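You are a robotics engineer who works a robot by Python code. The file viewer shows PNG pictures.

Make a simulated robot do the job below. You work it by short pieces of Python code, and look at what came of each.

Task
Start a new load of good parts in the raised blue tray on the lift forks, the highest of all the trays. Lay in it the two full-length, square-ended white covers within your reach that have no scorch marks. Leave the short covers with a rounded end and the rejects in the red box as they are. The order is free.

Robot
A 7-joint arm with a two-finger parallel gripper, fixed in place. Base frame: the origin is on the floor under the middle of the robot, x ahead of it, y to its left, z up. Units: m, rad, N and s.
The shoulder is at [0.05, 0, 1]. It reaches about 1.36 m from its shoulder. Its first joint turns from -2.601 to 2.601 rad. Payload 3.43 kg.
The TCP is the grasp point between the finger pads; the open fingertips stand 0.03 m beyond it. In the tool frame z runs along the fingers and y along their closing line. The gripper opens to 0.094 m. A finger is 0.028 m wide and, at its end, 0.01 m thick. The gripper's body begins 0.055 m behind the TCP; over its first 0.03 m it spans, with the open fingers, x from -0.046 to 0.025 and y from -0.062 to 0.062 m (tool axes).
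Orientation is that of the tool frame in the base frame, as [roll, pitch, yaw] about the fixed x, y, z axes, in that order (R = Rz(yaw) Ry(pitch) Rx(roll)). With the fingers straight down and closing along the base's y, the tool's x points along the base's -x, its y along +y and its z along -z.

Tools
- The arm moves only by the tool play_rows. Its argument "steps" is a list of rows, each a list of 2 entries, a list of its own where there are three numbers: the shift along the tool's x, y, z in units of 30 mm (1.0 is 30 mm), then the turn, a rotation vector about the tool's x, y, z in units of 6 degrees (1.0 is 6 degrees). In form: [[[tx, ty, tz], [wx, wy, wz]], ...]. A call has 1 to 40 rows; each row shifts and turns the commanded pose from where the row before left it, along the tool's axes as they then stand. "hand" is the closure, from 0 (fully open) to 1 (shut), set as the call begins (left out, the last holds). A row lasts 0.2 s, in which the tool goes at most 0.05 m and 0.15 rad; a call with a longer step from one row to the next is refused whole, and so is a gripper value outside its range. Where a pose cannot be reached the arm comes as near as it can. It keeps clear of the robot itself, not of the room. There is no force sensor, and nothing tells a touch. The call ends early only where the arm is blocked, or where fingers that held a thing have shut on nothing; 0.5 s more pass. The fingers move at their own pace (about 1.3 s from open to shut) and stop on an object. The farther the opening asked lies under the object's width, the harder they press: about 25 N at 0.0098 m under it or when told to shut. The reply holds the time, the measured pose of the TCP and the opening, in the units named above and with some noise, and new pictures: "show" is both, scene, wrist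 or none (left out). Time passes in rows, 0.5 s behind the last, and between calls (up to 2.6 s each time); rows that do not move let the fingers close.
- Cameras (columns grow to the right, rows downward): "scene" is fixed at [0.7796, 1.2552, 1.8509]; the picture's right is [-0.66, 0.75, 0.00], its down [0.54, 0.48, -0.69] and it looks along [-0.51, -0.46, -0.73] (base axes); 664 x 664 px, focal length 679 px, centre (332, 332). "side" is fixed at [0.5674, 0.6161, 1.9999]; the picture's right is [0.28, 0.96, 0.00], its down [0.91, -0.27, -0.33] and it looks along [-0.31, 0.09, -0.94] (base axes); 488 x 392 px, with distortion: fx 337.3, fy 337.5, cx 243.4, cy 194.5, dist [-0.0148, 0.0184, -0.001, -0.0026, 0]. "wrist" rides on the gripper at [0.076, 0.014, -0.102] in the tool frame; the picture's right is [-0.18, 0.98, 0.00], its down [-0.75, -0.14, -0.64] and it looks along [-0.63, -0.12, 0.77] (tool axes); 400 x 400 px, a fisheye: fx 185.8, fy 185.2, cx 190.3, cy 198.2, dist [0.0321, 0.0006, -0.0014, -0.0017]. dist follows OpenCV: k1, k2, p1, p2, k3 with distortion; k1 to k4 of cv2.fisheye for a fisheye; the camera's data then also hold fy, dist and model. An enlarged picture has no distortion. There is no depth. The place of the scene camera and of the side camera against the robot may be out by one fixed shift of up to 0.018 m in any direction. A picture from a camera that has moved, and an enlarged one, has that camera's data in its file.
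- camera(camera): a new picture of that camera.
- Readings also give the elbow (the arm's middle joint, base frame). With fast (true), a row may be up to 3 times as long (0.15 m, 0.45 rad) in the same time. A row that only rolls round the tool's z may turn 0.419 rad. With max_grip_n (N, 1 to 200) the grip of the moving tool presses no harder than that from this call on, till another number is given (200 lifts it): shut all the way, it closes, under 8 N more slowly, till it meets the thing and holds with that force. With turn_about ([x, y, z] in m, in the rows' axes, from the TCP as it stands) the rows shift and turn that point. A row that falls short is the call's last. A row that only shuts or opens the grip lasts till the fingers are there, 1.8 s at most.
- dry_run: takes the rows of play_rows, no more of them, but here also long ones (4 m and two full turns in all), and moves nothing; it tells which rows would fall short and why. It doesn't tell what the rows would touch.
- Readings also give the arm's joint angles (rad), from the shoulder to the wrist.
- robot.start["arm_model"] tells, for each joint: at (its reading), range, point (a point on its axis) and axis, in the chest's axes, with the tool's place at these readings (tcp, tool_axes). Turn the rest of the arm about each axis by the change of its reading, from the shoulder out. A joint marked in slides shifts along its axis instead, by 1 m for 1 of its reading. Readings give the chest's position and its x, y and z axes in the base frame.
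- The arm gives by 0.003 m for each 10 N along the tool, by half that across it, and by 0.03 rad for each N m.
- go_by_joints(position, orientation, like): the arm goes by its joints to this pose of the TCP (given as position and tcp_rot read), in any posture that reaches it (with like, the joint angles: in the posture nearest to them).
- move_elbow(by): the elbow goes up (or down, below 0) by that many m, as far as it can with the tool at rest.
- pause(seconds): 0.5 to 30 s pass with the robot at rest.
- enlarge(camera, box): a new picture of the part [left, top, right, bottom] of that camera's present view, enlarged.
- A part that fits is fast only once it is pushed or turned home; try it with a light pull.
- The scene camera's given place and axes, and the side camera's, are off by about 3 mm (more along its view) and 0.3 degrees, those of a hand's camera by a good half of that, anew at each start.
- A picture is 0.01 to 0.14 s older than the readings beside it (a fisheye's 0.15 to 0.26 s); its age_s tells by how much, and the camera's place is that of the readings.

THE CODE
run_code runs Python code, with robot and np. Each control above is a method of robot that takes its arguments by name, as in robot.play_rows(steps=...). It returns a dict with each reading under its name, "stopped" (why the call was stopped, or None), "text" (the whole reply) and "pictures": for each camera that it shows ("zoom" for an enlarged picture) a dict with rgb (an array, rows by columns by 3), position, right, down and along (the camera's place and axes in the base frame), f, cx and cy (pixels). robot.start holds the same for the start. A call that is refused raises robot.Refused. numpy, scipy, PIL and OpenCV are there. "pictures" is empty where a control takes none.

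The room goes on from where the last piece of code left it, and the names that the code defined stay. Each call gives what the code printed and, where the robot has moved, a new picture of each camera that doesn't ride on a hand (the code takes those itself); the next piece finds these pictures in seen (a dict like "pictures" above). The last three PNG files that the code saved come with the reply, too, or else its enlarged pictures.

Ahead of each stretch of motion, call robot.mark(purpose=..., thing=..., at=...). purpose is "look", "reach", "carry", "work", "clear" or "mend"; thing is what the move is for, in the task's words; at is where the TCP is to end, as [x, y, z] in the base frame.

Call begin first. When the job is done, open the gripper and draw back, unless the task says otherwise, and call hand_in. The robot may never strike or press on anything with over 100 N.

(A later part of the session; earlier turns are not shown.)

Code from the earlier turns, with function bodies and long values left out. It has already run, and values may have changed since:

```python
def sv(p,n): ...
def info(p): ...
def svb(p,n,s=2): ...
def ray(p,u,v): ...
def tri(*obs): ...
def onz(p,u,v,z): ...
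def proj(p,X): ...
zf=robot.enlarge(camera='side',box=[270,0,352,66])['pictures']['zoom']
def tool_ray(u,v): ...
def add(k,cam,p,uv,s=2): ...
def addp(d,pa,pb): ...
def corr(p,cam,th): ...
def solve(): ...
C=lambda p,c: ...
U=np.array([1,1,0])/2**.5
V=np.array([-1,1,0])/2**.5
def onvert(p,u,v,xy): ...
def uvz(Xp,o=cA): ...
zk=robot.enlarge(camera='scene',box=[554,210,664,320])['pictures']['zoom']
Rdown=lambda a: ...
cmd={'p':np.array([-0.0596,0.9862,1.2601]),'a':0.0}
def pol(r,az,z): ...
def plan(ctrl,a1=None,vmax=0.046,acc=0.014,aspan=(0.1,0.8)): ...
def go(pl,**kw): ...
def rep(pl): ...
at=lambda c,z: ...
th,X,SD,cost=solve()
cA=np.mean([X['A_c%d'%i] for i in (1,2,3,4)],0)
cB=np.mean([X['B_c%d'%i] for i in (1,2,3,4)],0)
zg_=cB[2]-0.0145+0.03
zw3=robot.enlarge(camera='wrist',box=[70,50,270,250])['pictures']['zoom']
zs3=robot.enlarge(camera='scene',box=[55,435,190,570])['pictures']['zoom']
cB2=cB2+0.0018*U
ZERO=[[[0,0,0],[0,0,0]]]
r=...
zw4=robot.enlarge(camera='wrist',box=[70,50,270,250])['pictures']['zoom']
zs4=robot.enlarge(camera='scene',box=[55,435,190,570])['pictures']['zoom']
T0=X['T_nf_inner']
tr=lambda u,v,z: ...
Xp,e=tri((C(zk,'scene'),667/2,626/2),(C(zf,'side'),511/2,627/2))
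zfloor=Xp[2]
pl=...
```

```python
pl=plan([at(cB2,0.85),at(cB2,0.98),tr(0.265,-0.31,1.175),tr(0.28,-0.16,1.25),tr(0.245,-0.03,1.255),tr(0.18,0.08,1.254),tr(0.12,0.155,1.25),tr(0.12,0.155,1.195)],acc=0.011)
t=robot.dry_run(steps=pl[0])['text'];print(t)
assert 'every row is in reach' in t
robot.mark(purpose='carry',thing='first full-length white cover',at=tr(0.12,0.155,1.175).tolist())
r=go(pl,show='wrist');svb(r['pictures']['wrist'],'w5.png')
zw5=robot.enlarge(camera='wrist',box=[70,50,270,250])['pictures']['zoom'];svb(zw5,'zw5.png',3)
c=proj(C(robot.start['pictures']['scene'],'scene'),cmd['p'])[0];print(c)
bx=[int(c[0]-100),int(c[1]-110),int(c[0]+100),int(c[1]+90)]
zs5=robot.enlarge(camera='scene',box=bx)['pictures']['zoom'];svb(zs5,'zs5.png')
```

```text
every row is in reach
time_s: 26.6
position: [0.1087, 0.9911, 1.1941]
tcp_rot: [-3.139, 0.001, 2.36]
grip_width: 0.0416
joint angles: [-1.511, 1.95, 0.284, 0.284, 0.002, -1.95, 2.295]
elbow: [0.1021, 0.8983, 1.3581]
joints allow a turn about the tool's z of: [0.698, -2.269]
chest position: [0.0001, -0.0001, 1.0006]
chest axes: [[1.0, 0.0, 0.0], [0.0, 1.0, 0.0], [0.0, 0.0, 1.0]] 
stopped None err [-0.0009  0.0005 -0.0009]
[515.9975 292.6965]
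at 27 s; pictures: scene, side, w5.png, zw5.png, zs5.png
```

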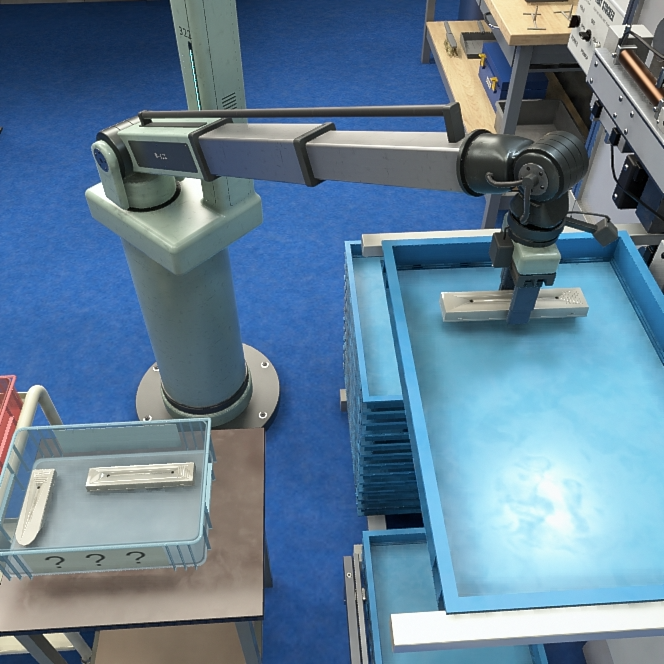

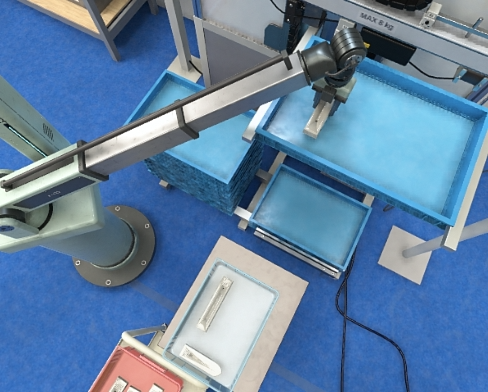

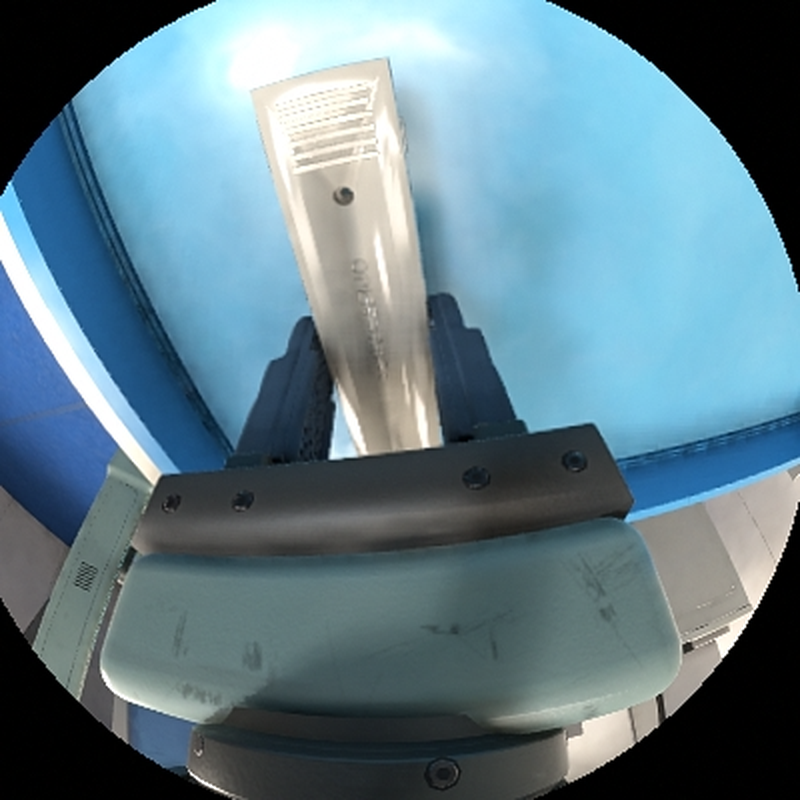

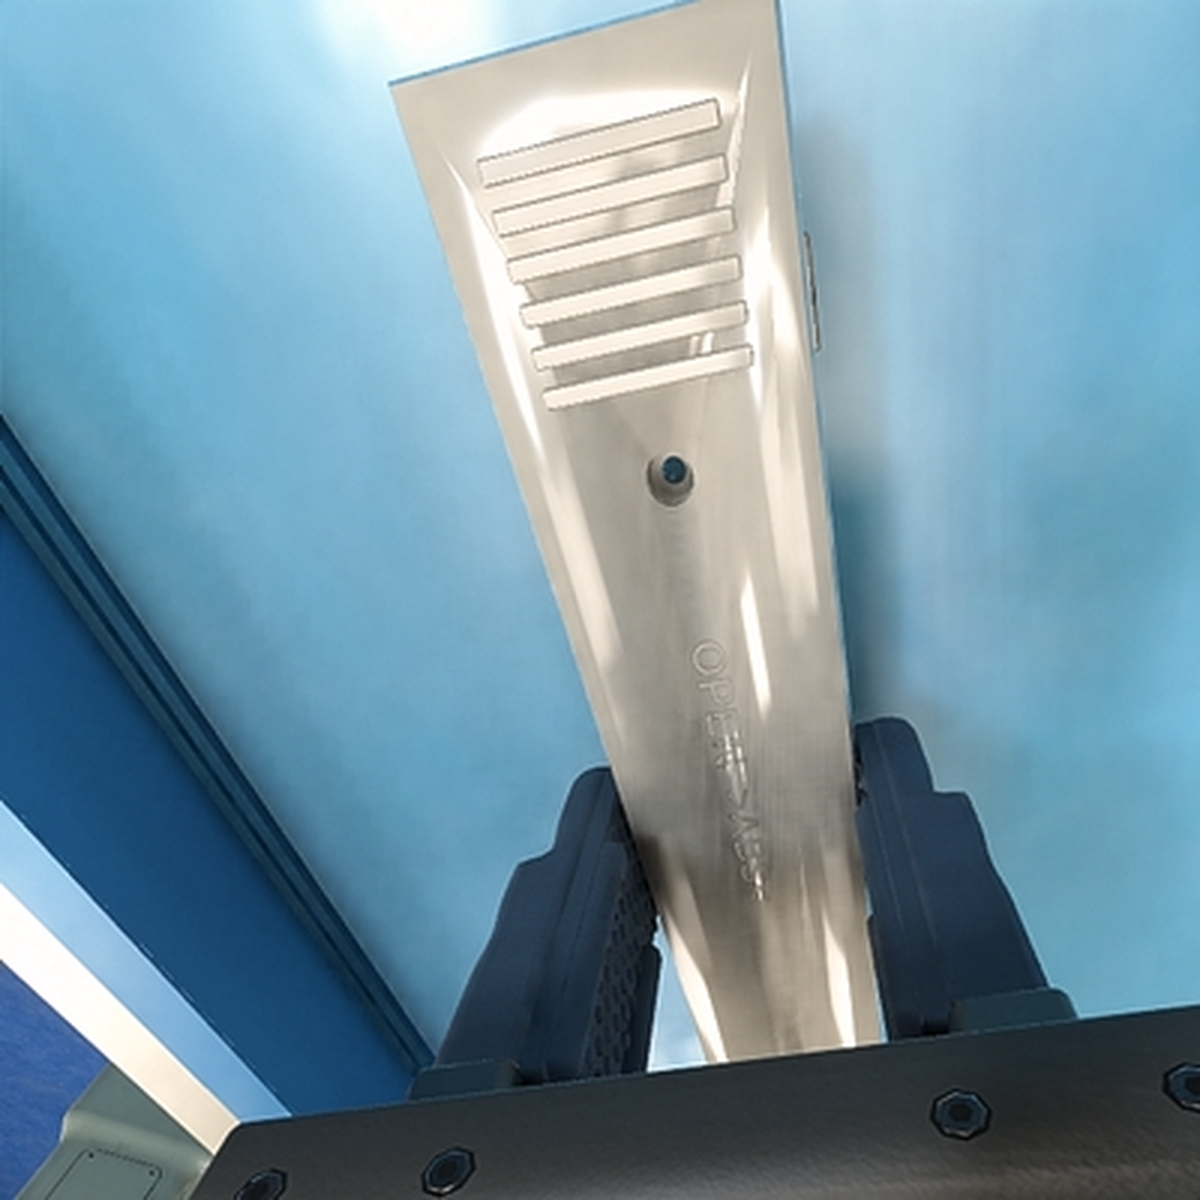

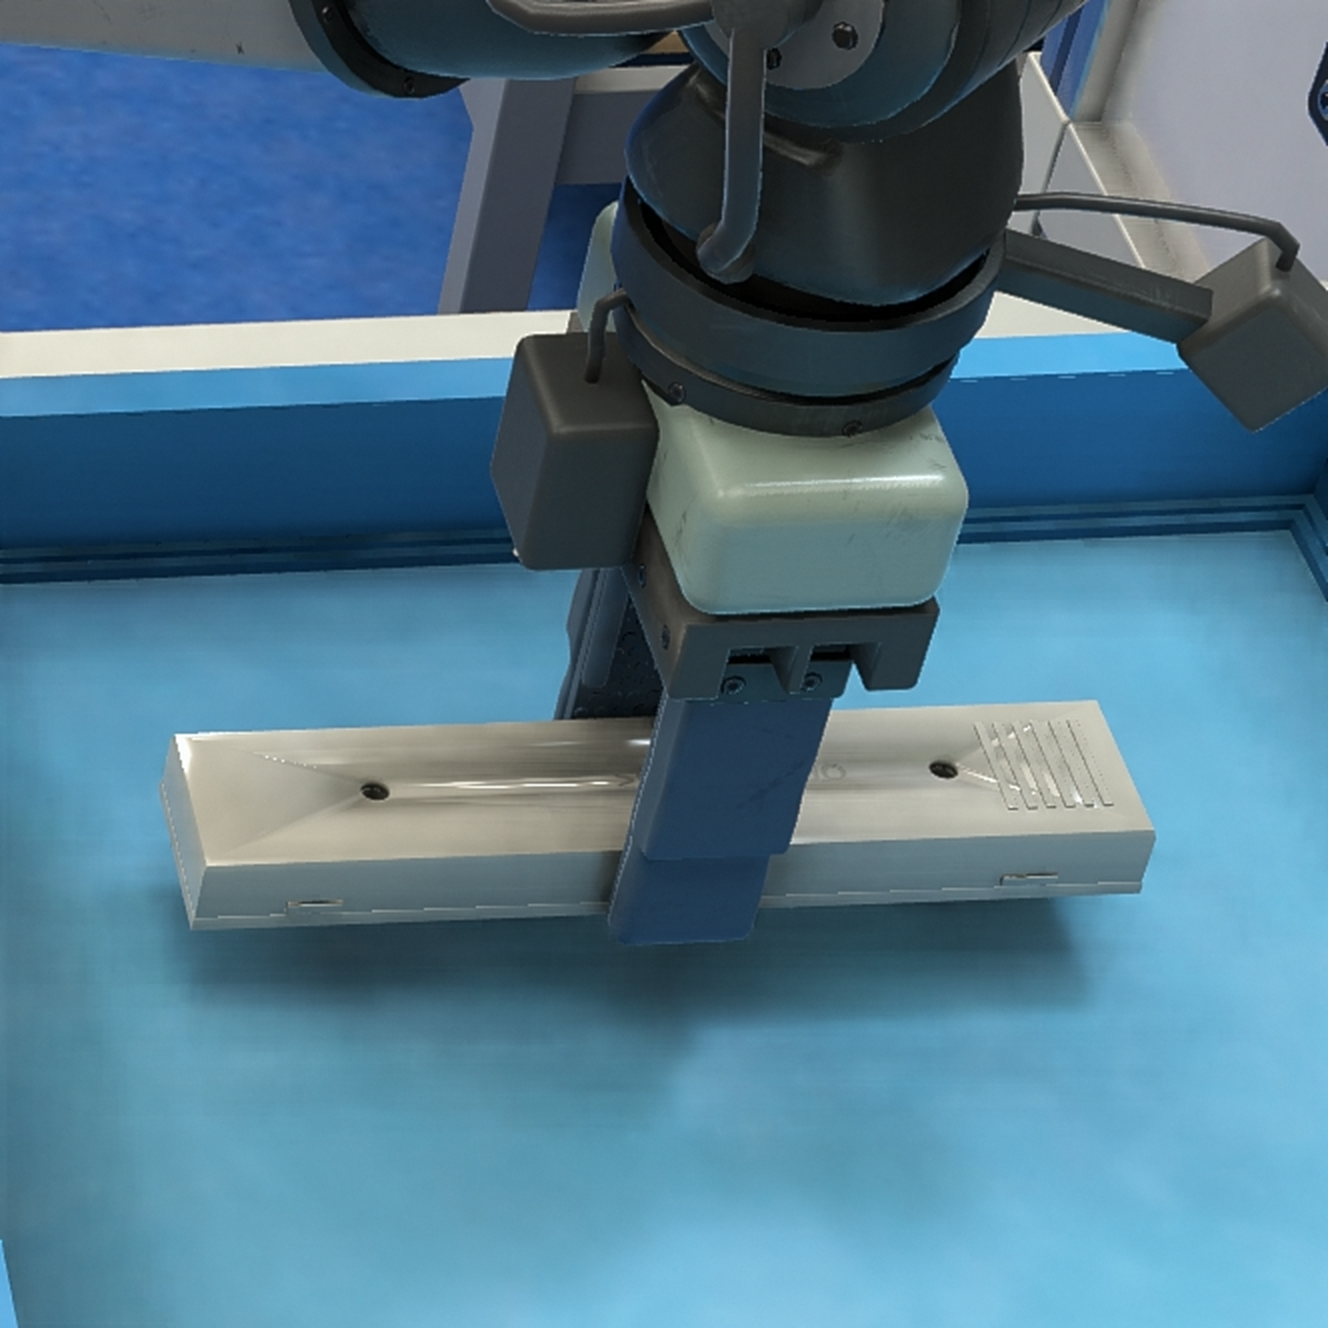

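```python
def onu(p,u,v,uu):
    o,d=ray(p,u,v);return o+d*(uu-(o-T0)@U)/(d@U)
S=C(zs5,'scene')
bs=[onu(S,192/2,929/2,0.1407),onu(S,1141/2,892/2,0.1407)];ts=[onu(S,206/2,866/2,0.1397),onu(S,1155/2,830/2,0.1397)]
print([uvz(b,T0) for b in bs+ts])
gap=np.mean([b[2] for b in bs])-zfloor;print(gap)
assert 0.015<gap<0.025
zplace=1.1945-gap-0.0005
r=go(plan([tr(0.12,0.155,zplace)],acc=0.004))
zs6=robot.enlarge(camera='scene',box=bx)['pictures']['zoom'];svb(zs6,'zs6.png')
za2=robot.enlarge(camera='scene',box=[70,435,205,570])['pictures']['zoom'];svb(za2,'za2.png')
```

```text
[array([0.1407, 0.0555, 1.165 ]), array([0.1407, 0.2556, 1.1637]), array([0.1397, 0.0565, 1.1824]), array([0.1397, 0.2541, 1.181 ])]
0.023122191435213324
time_s: 28.0
position: [0.1092, 0.9902, 1.1719]
tcp_rot: [-3.14, -0.003, 2.357]
grip_width: 0.0416
joint angles: [-1.511, 1.929, 0.279, 0.279, 0.003, -1.929, 2.295]
elbow: [0.1038, 0.8961, 1.3355]
joints allow a turn about the tool's z of: [0.698, -5.236]
chest position: [0.0001, -0.0002, 1.0006]
chest axes: [[1.0, 0.0, 0.0], [0.0, 1.0, 0.0001], [0.0, -0.0001, 1.0]] 
stopped None err [-0.0004 -0.0004  0.001 ]
at 28 s; pictures: scene, side, zs6.png, za2.png
```

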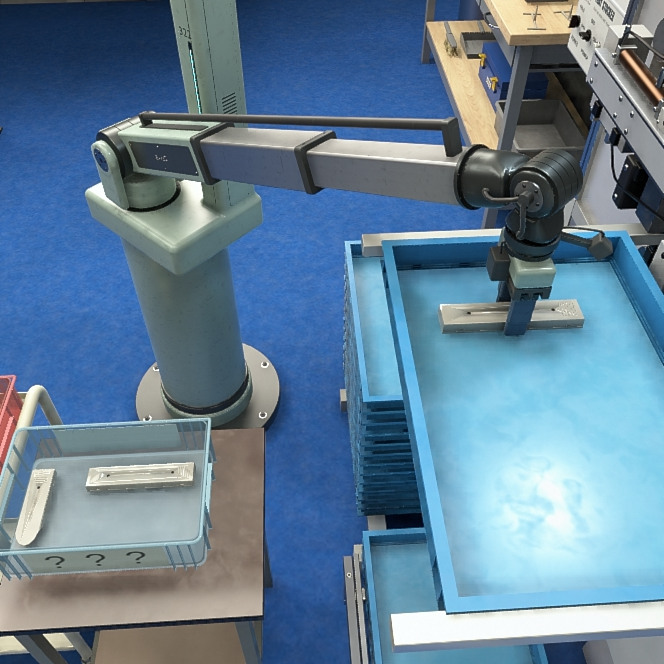

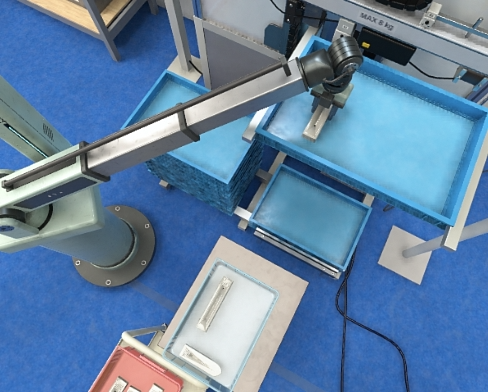

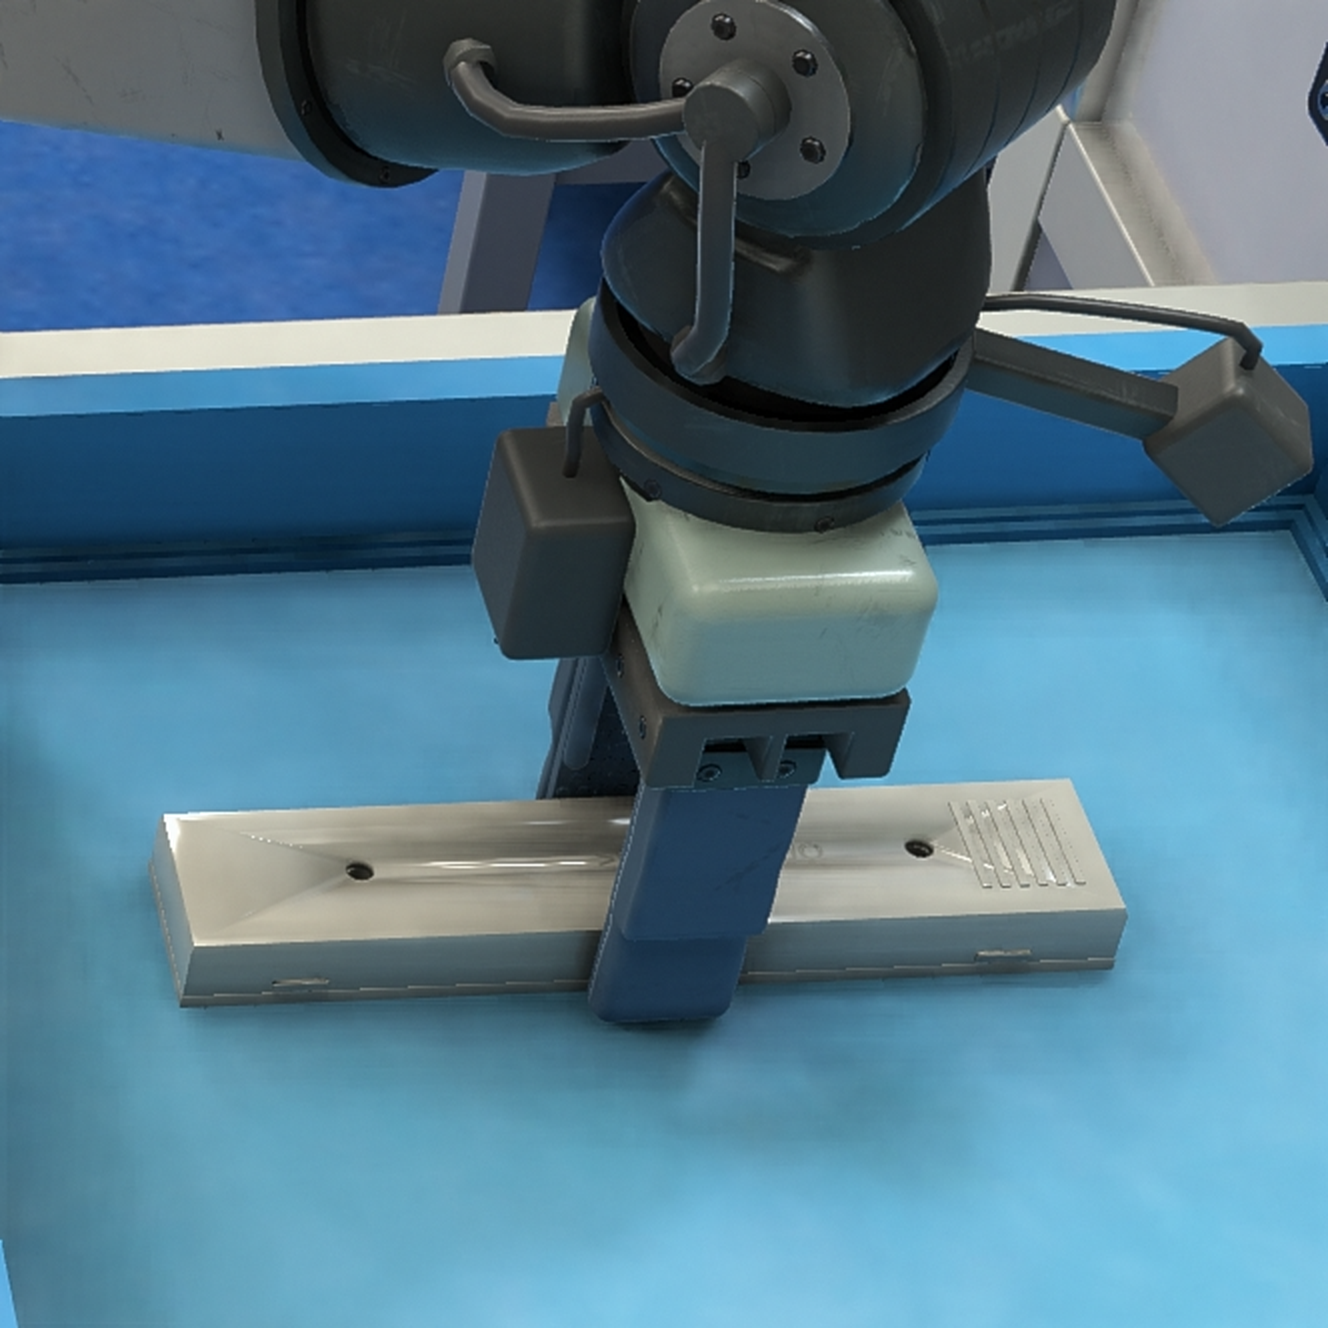

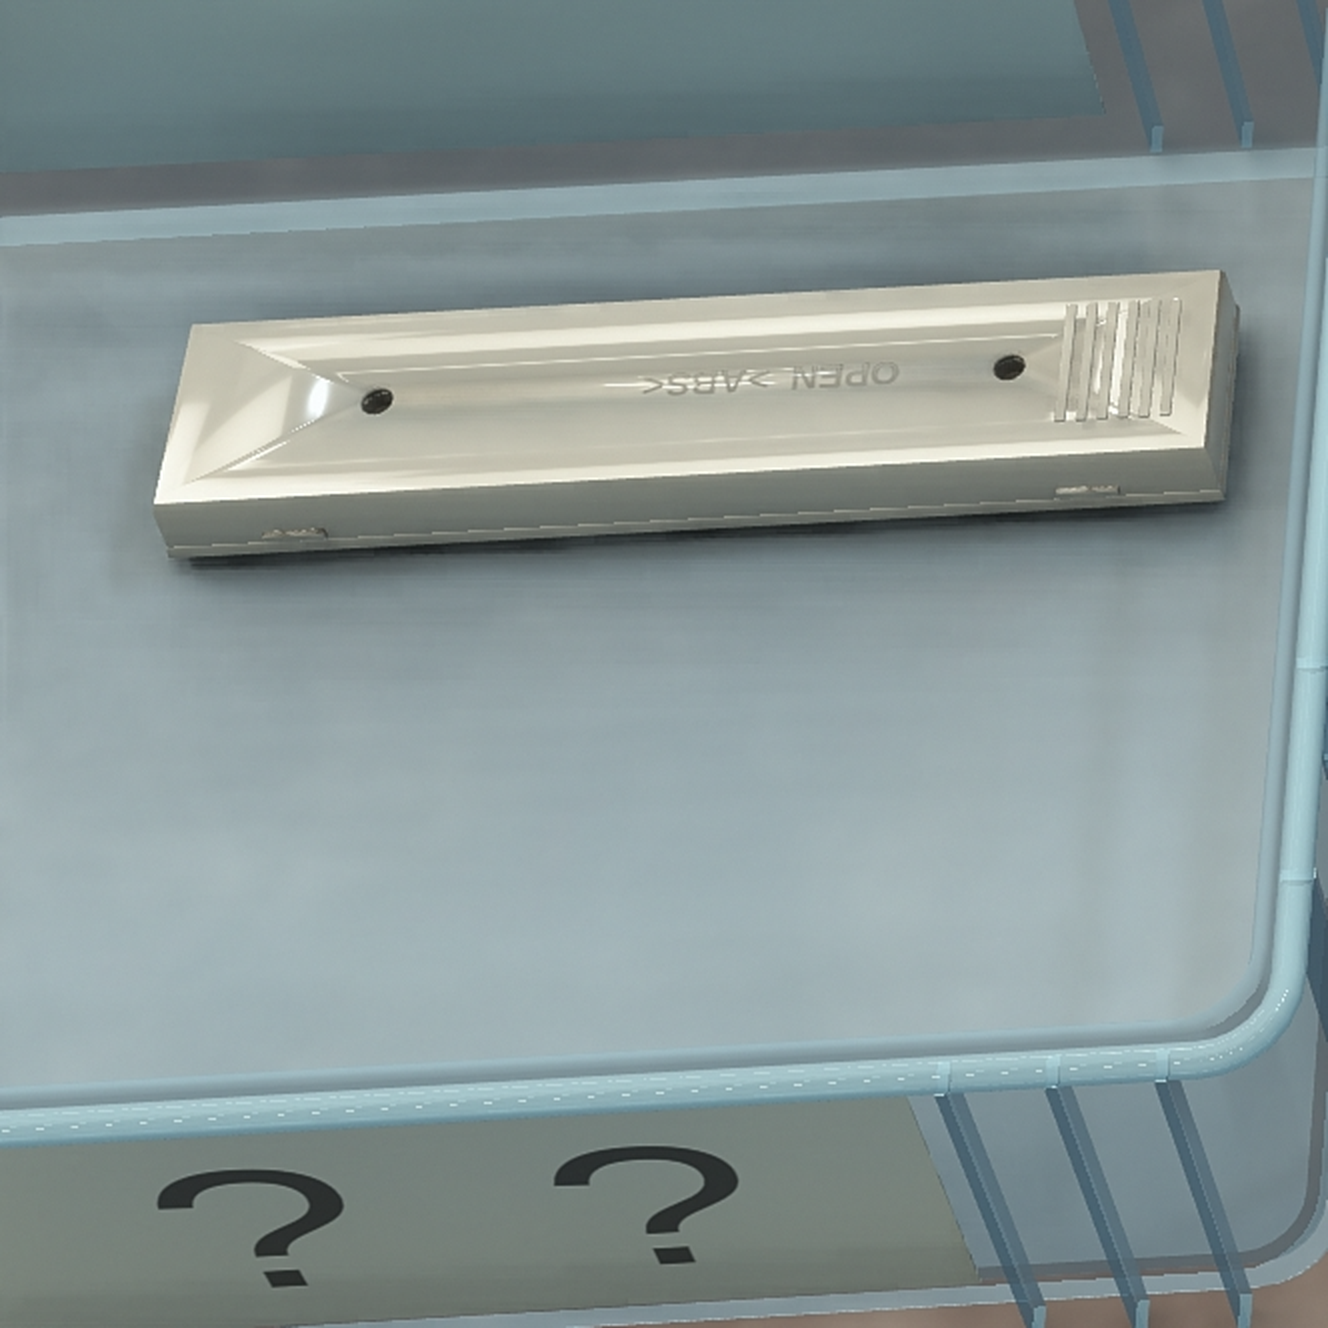

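```python
cA2=cA-0.0004*U
pl=plan([tr(0.12,0.155,1.225),tr(0.135,0.135,1.248),tr(0.195,0.04,1.248),tr(0.225,-0.07,1.242),tr(0.19,-0.29,1.15),at(cA2,0.99),at(cA2,0.88),at(cA2,0.759)],acc=0.012)
rep(pl);t=robot.dry_run(steps=pl[0])['text'];print(len(pl[0]),t)
assert 'every row is in reach' in t
robot.mark(purpose='clear',thing='first full-length white cover',at=cmd['p'].tolist())
r=robot.play_rows(steps=ZERO,hand=0.32);print(r['position'],r['grip_width'])
assert r['grip_width']>0.058
robot.mark(purpose='reach',thing='second full-length white cover',at=at(cA2,0.7355).tolist())
r=go(pl,show='wrist');svb(r['pictures']['wrist'],'w7.png')
zw7=robot.enlarge(camera='wrist',box=[70,50,270,250])['pictures']['zoom'];svb(zw7,'zw7.png',3)
zs7=robot.enlarge(camera='scene',box=[70,400,205,535])['pictures']['zoom'];svb(zs7,'zs7.png')
for k in X:
    if k[0] in 'A':print(k,3*proj(C(zw7,'wrist'),X[k]+cA2-cA),2*proj(C(zs7,'scene'),X[k]+cA2-cA))
```

```text
[0.1097 0.9906 1.1779] tray [0.12   0.1549] box [0.042  0.6116] zlim 1.262
[0.1108 0.9904 1.1965] tray [0.1207 0.154 ] box [0.0427 0.6106] zlim 1.262
[0.1192 0.989  1.2253] tray [0.1257 0.1471] box [0.0477 0.6037] zlim 1.262
[0.1547 0.9821 1.2439] tray [0.1459 0.1171] box [0.0679 0.5738] zlim 1.260
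[0.198  0.9716 1.2474] tray [0.169  0.0791] box [0.091  0.5357] zlim 1.258
[0.2404 0.9577 1.247 ] tray [0.1892 0.0392] box [0.1112 0.4959] zlim 1.255
[0.2808 0.9388 1.2448] tray [ 0.2044 -0.0027] box [0.1264 0.454 ] zlim 1.251
[0.3172 0.9138 1.2383] tray [ 0.2124 -0.0461] box [0.1344 0.4105] zlim 1.244
[0.349  0.8844 1.2274] tray [ 0.2141 -0.0894] box [0.1361 0.3673] zlim 1.235
[0.3771 0.8527 1.2131] tray [ 0.2116 -0.1317] box [0.1336 0.325 ] zlim 1.226
[0.4022 0.8196 1.1965] tray [ 0.206  -0.1728] box [0.128  0.2839] zlim 1.216
[0.4247 0.7858 1.1779] tray [ 0.1979 -0.2126] box [0.1199 0.244 ] zlim 1.206
[0.4443 0.7514 1.1572] tray [ 0.1875 -0.2509] box [0.1095 0.2058] zlim 1.195
[0.461  0.7166 1.1347] tray [ 0.1747 -0.2873] box [0.0967 0.1694] zlim 1.185
[0.4746 0.6818 1.1101] tray [ 0.1597 -0.3214] box [0.0817 0.1352] zlim 1.174
[0.4855 0.6477 1.0833] tray [ 0.1433 -0.3533] box [0.0653 0.1034] zlim 1.164
[0.4943 0.615  1.0542] tray [ 0.1264 -0.3826] box [0.0484 0.074 ] zlim 1.154
[0.5011 0.5847 1.0221] tray [ 0.1098 -0.4089] box [0.0318 0.0478] zlim 1.144
[0.5063 0.5589 0.986 ] tray [ 0.0952 -0.4308] box [0.0172 0.0259] zlim 1.136
[0.5098 0.5411 0.9452] tray [ 0.0851 -0.4458] box [0.0071 0.0108] zlim 1.131
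[0.5115 0.5322 0.9015] tray [ 0.0801 -0.4533] box [0.0021 0.0033] zlim 1.128
[0.5122 0.5289 0.857 ] tray [ 0.0782 -0.4561] box [0.0002 0.0005] zlim 1.127
[0.5123 0.528  0.815 ] tray [ 0.0777 -0.4569] box [-0.0003 -0.0002] zlim 1.127
[0.5124 0.5279 0.7847] tray [ 0.0776 -0.457 ] box [-0.0004 -0.0004] zlim 1.127
[0.5124 0.5279 0.766 ] tray [ 0.0776 -0.457 ] box [-0.0004 -0.0004] zlim 1.127
[0.5124 0.5278 0.759 ] tray [ 0.0776 -0.457 ] box [-0.0004 -0.0004] zlim 1.127
26 every row is in reach
[0.1093, 0.99, 1.1714] 0.0633
time_s: 34.7
position: [0.5115, 0.5282, 0.7589]
tcp_rot: [-3.141, -0.004, 2.36]
grip_width: 0.0634
joint angles: [-0.852, 1.513, 0.101, 0.101, 0.003, -1.515, 1.634]
elbow: [0.4438, 0.4511, 0.9672]
joints allow a turn about the tool's z of: [1.222, -4.538]
chest position: [0.0001, -0.0001, 1.0006]
chest axes: [[1.0, 0.0, 0.0], [0.0, 1.0, 0.0], [0.0, 0.0, 1.0]] 
stopped None err [-0.0009  0.0004 -0.0001]
A_h1 [[793.7444 988.7827]] [[377.2009 746.8931]]
A_h2 [[677.3659 439.0421]] [[1009.0844  712.5549]]
A_c1 [[ 745.3172 1091.765 ]] [[193.9433 668.8228]]
A_c2 [[ 883.8566 1076.3348]] [[153.7727 850.5321]]
A_c3 [[762.6207  33.4087]] [[1202.6161  794.8763]]
A_c4 [[454.3965 116.4355]] [[1221.0178  615.8841]]
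at 35 s; pictures: scene, side, w7.png, zw7.png, zs7.png
```

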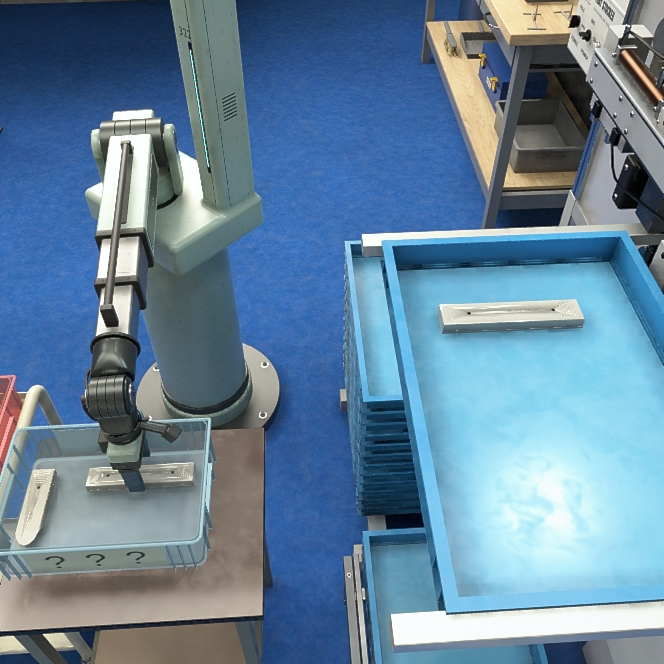

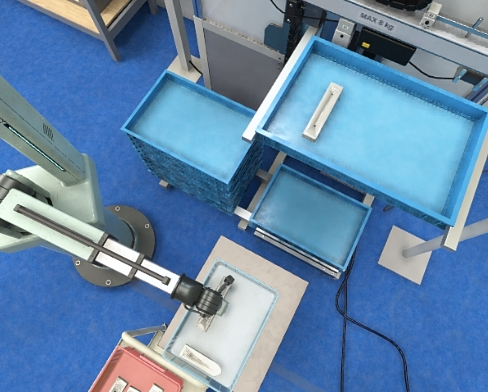

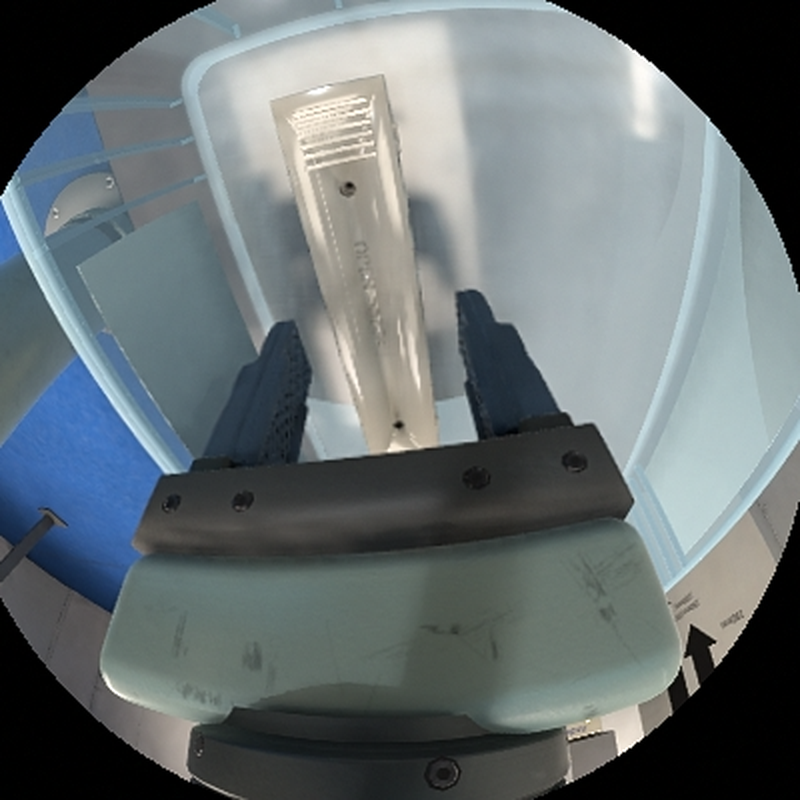

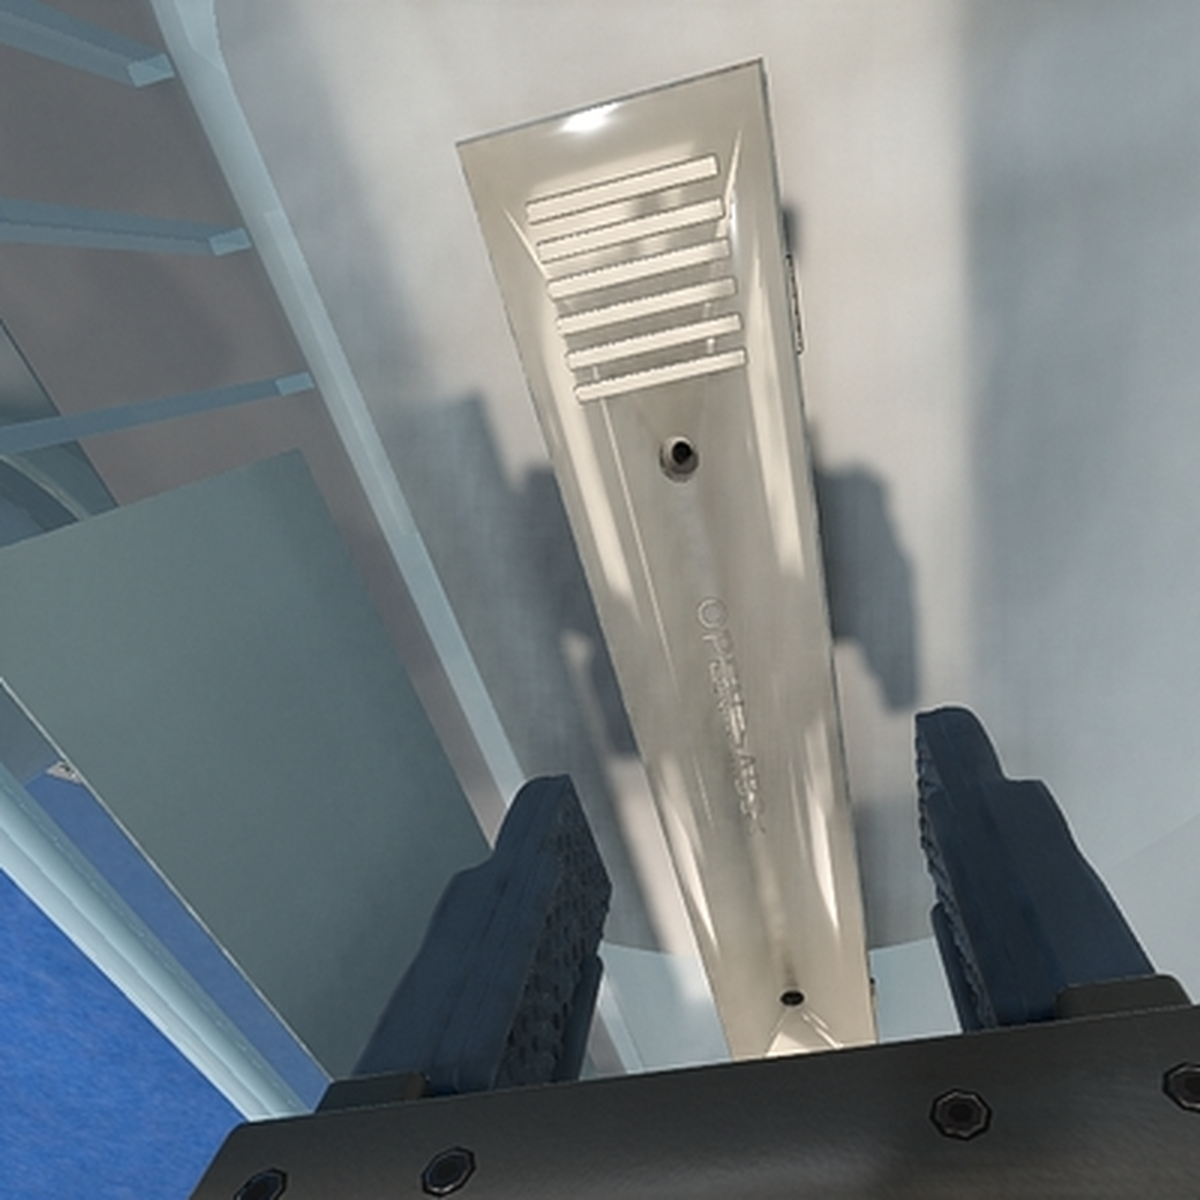

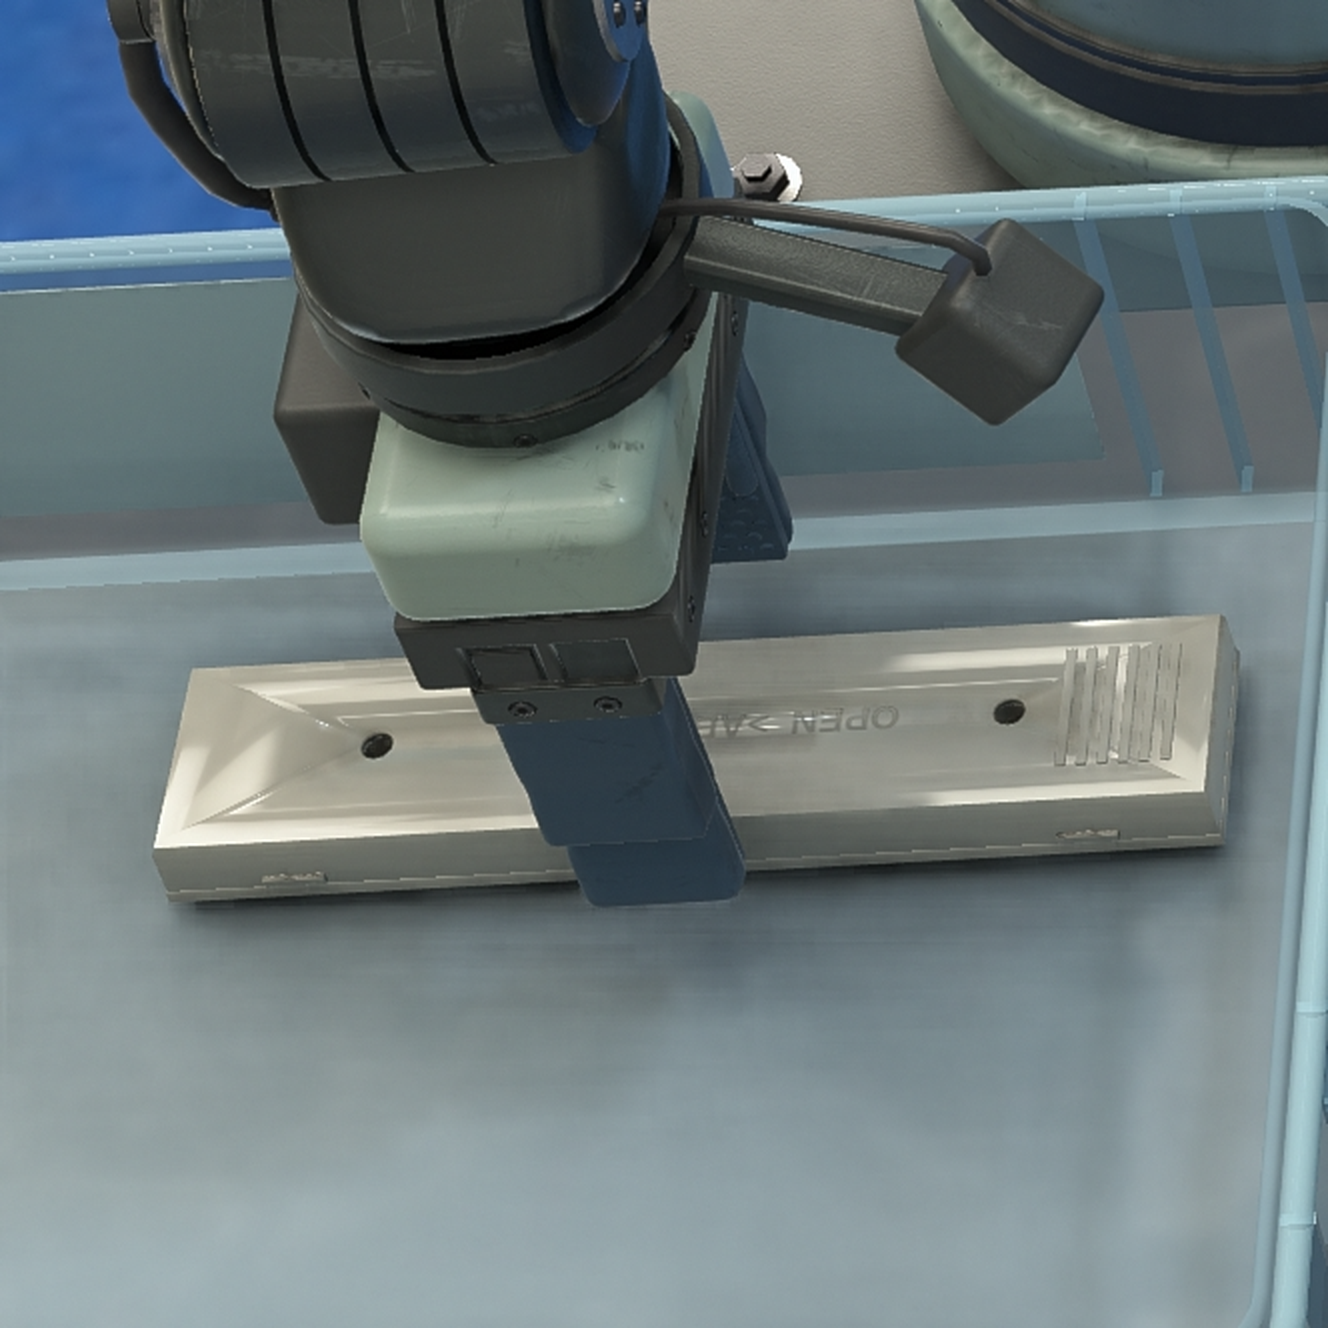

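```python
r=go(plan([at(cA2,zg_+0.0005)],acc=0.006))
if abs(r['position'][2]-cmd['p'][2])<0.003:
    r=robot.play_rows(steps=ZERO,hand=1.0,max_grip_n=20);print(r['text'])
zw8=robot.enlarge(camera='wrist',box=[70,50,270,250])['pictures']['zoom'];svb(zw8,'zw8.png',3)
zs8=robot.enlarge(camera='scene',box=[70,400,205,535])['pictures']['zoom'];svb(zs8,'zs8.png')
pl=plan([at(cA2,0.85),at(cA2,0.98),tr(0.22,-0.32,1.16),tr(0.275,-0.17,1.245),tr(0.255,-0.04,1.255),tr(0.215,0.08,1.254),tr(0.2,0.155,1.25),tr(0.2,0.155,1.188)],acc=0.011)
rep(pl);print(len(pl[0]),robot.dry_run(steps=pl[0])['text'])
```

```text
time_s: 35.9
position: [0.512, 0.5279, 0.7356]
tcp_rot: [-3.141, -0.004, 2.36]
grip_width: 0.0634
joint angles: [-0.852, 1.478, 0.101, 0.103, 0.003, -1.48, 1.634]
elbow: [0.4461, 0.4543, 0.9436]
joints allow a turn about the tool's z of: [1.222, -4.538]
chest position: [0.0001, -0.0001, 1.0006]
chest axes: [[1.0, 0.0, 0.0], [0.0, 1.0, 0.0], [0.0, 0.0, 1.0]] 
stopped None err [-0.0004  0.0001  0.0006]
time_s: 37.2
position: [0.512, 0.528, 0.7357]
tcp_rot: [-3.14, -0.004, 2.358]
grip_width: 0.0414
joint angles: [-0.852, 1.478, 0.101, 0.103, 0.003, -1.48, 1.634]
elbow: [0.4461, 0.4543, 0.9436]
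joints allow a turn about the tool's z of: [1.222, -4.538]
chest position: [0.0001, -0.0001, 1.0006]
chest axes: [[1.0, 0.0, 0.0], [0.0, 1.0, 0.0], [0.0, 0.0, 1.0]]
[0.5124 0.5279 0.7415] tray [ 0.0776 -0.457 ] box [-0.0004 -0.0004] zlim 1.127
[0.5124 0.5279 0.7587] tray [ 0.0776 -0.457 ] box [-0.0004 -0.0004] zlim 1.127
[0.5124 0.528  0.7867] tray [ 0.0777 -0.4569] box [-0.0003 -0.0003] zlim 1.127
[0.5124 0.5287 0.8255] tray [ 0.0782 -0.4564] box [0.0002 0.0002] zlim 1.127
[0.5124 0.5314 0.8705] tray [ 0.0801 -0.4545] box [0.0021 0.0021] zlim 1.128
[0.5126 0.5382 0.915 ] tray [ 0.085  -0.4499] box [0.007  0.0068] zlim 1.131
[0.5128 0.5516 0.958 ] tray [ 0.0947 -0.4406] box [0.0167 0.0161] zlim 1.136
[0.5132 0.5727 0.9978] tray [ 0.1099 -0.4259] box [0.0319 0.0307] zlim 1.143
[0.5134 0.5993 1.0341] tray [ 0.1289 -0.4072] box [0.0509 0.0494] zlim 1.153
[0.5129 0.6295 1.0676] tray [ 0.1498 -0.3855] box [0.0718 0.0712] zlim 1.164
[0.5112 0.662  1.0987] tray [ 0.1716 -0.3613] box [0.0936 0.0954] zlim 1.176
[0.5076 0.6962 1.1279] tray [ 0.1932 -0.3346] box [0.1152 0.122 ] zlim 1.188
[0.5013 0.7314 1.1553] tray [ 0.2137 -0.3053] box [0.1357 0.1513] zlim 1.200
[0.4913 0.7672 1.1808] tray [ 0.2319 -0.2729] box [0.1539 0.1838] zlim 1.212
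[0.4768 0.8032 1.2036] tray [ 0.2471 -0.2372] box [0.1691 0.2195] zlim 1.224
[0.4571 0.8387 1.223 ] tray [ 0.2583 -0.1981] box [0.1803 0.2586] zlim 1.234
[0.4314 0.8726 1.2379] tray [ 0.2641 -0.156 ] box [0.1861 0.3006] zlim 1.244
[0.3999 0.9034 1.2473] tray [ 0.2636 -0.112 ] box [0.1856 0.3447] zlim 1.251
[0.3641 0.9303 1.2519] tray [ 0.2573 -0.0676] box [0.1793 0.389 ] zlim 1.258
[0.3259 0.9541 1.2537] tray [ 0.2472 -0.0238] box [0.1692 0.4329] zlim 1.263
[0.2866 0.9762 1.2542] tray [0.235  0.0196] box [0.157  0.4763] zlim 1.268
[0.2471 0.9978 1.2536] tray [0.2223 0.0629] box [0.1443 0.5195] zlim 1.274
[0.2082 1.0205 1.2513] tray [0.2109 0.1064] box [0.1329 0.563 ] zlim 1.281
[0.1786 1.0391 1.2362] tray [0.2031 0.1405] box [0.1251 0.5971] zlim 1.288
[0.1681 1.0459 1.2115] tray [0.2005 0.1527] box [0.1225 0.6094] zlim 1.290
[0.1663 1.0471 1.1945] tray [0.2    0.1549] box [0.122  0.6115] zlim 1.291
[0.1662 1.0472 1.188 ] tray [0.2   0.155] box [0.122  0.6116] zlim 1.291
27 every row is in reach
at 37 s; pictures: scene, side, zw8.png, zs8.png
```

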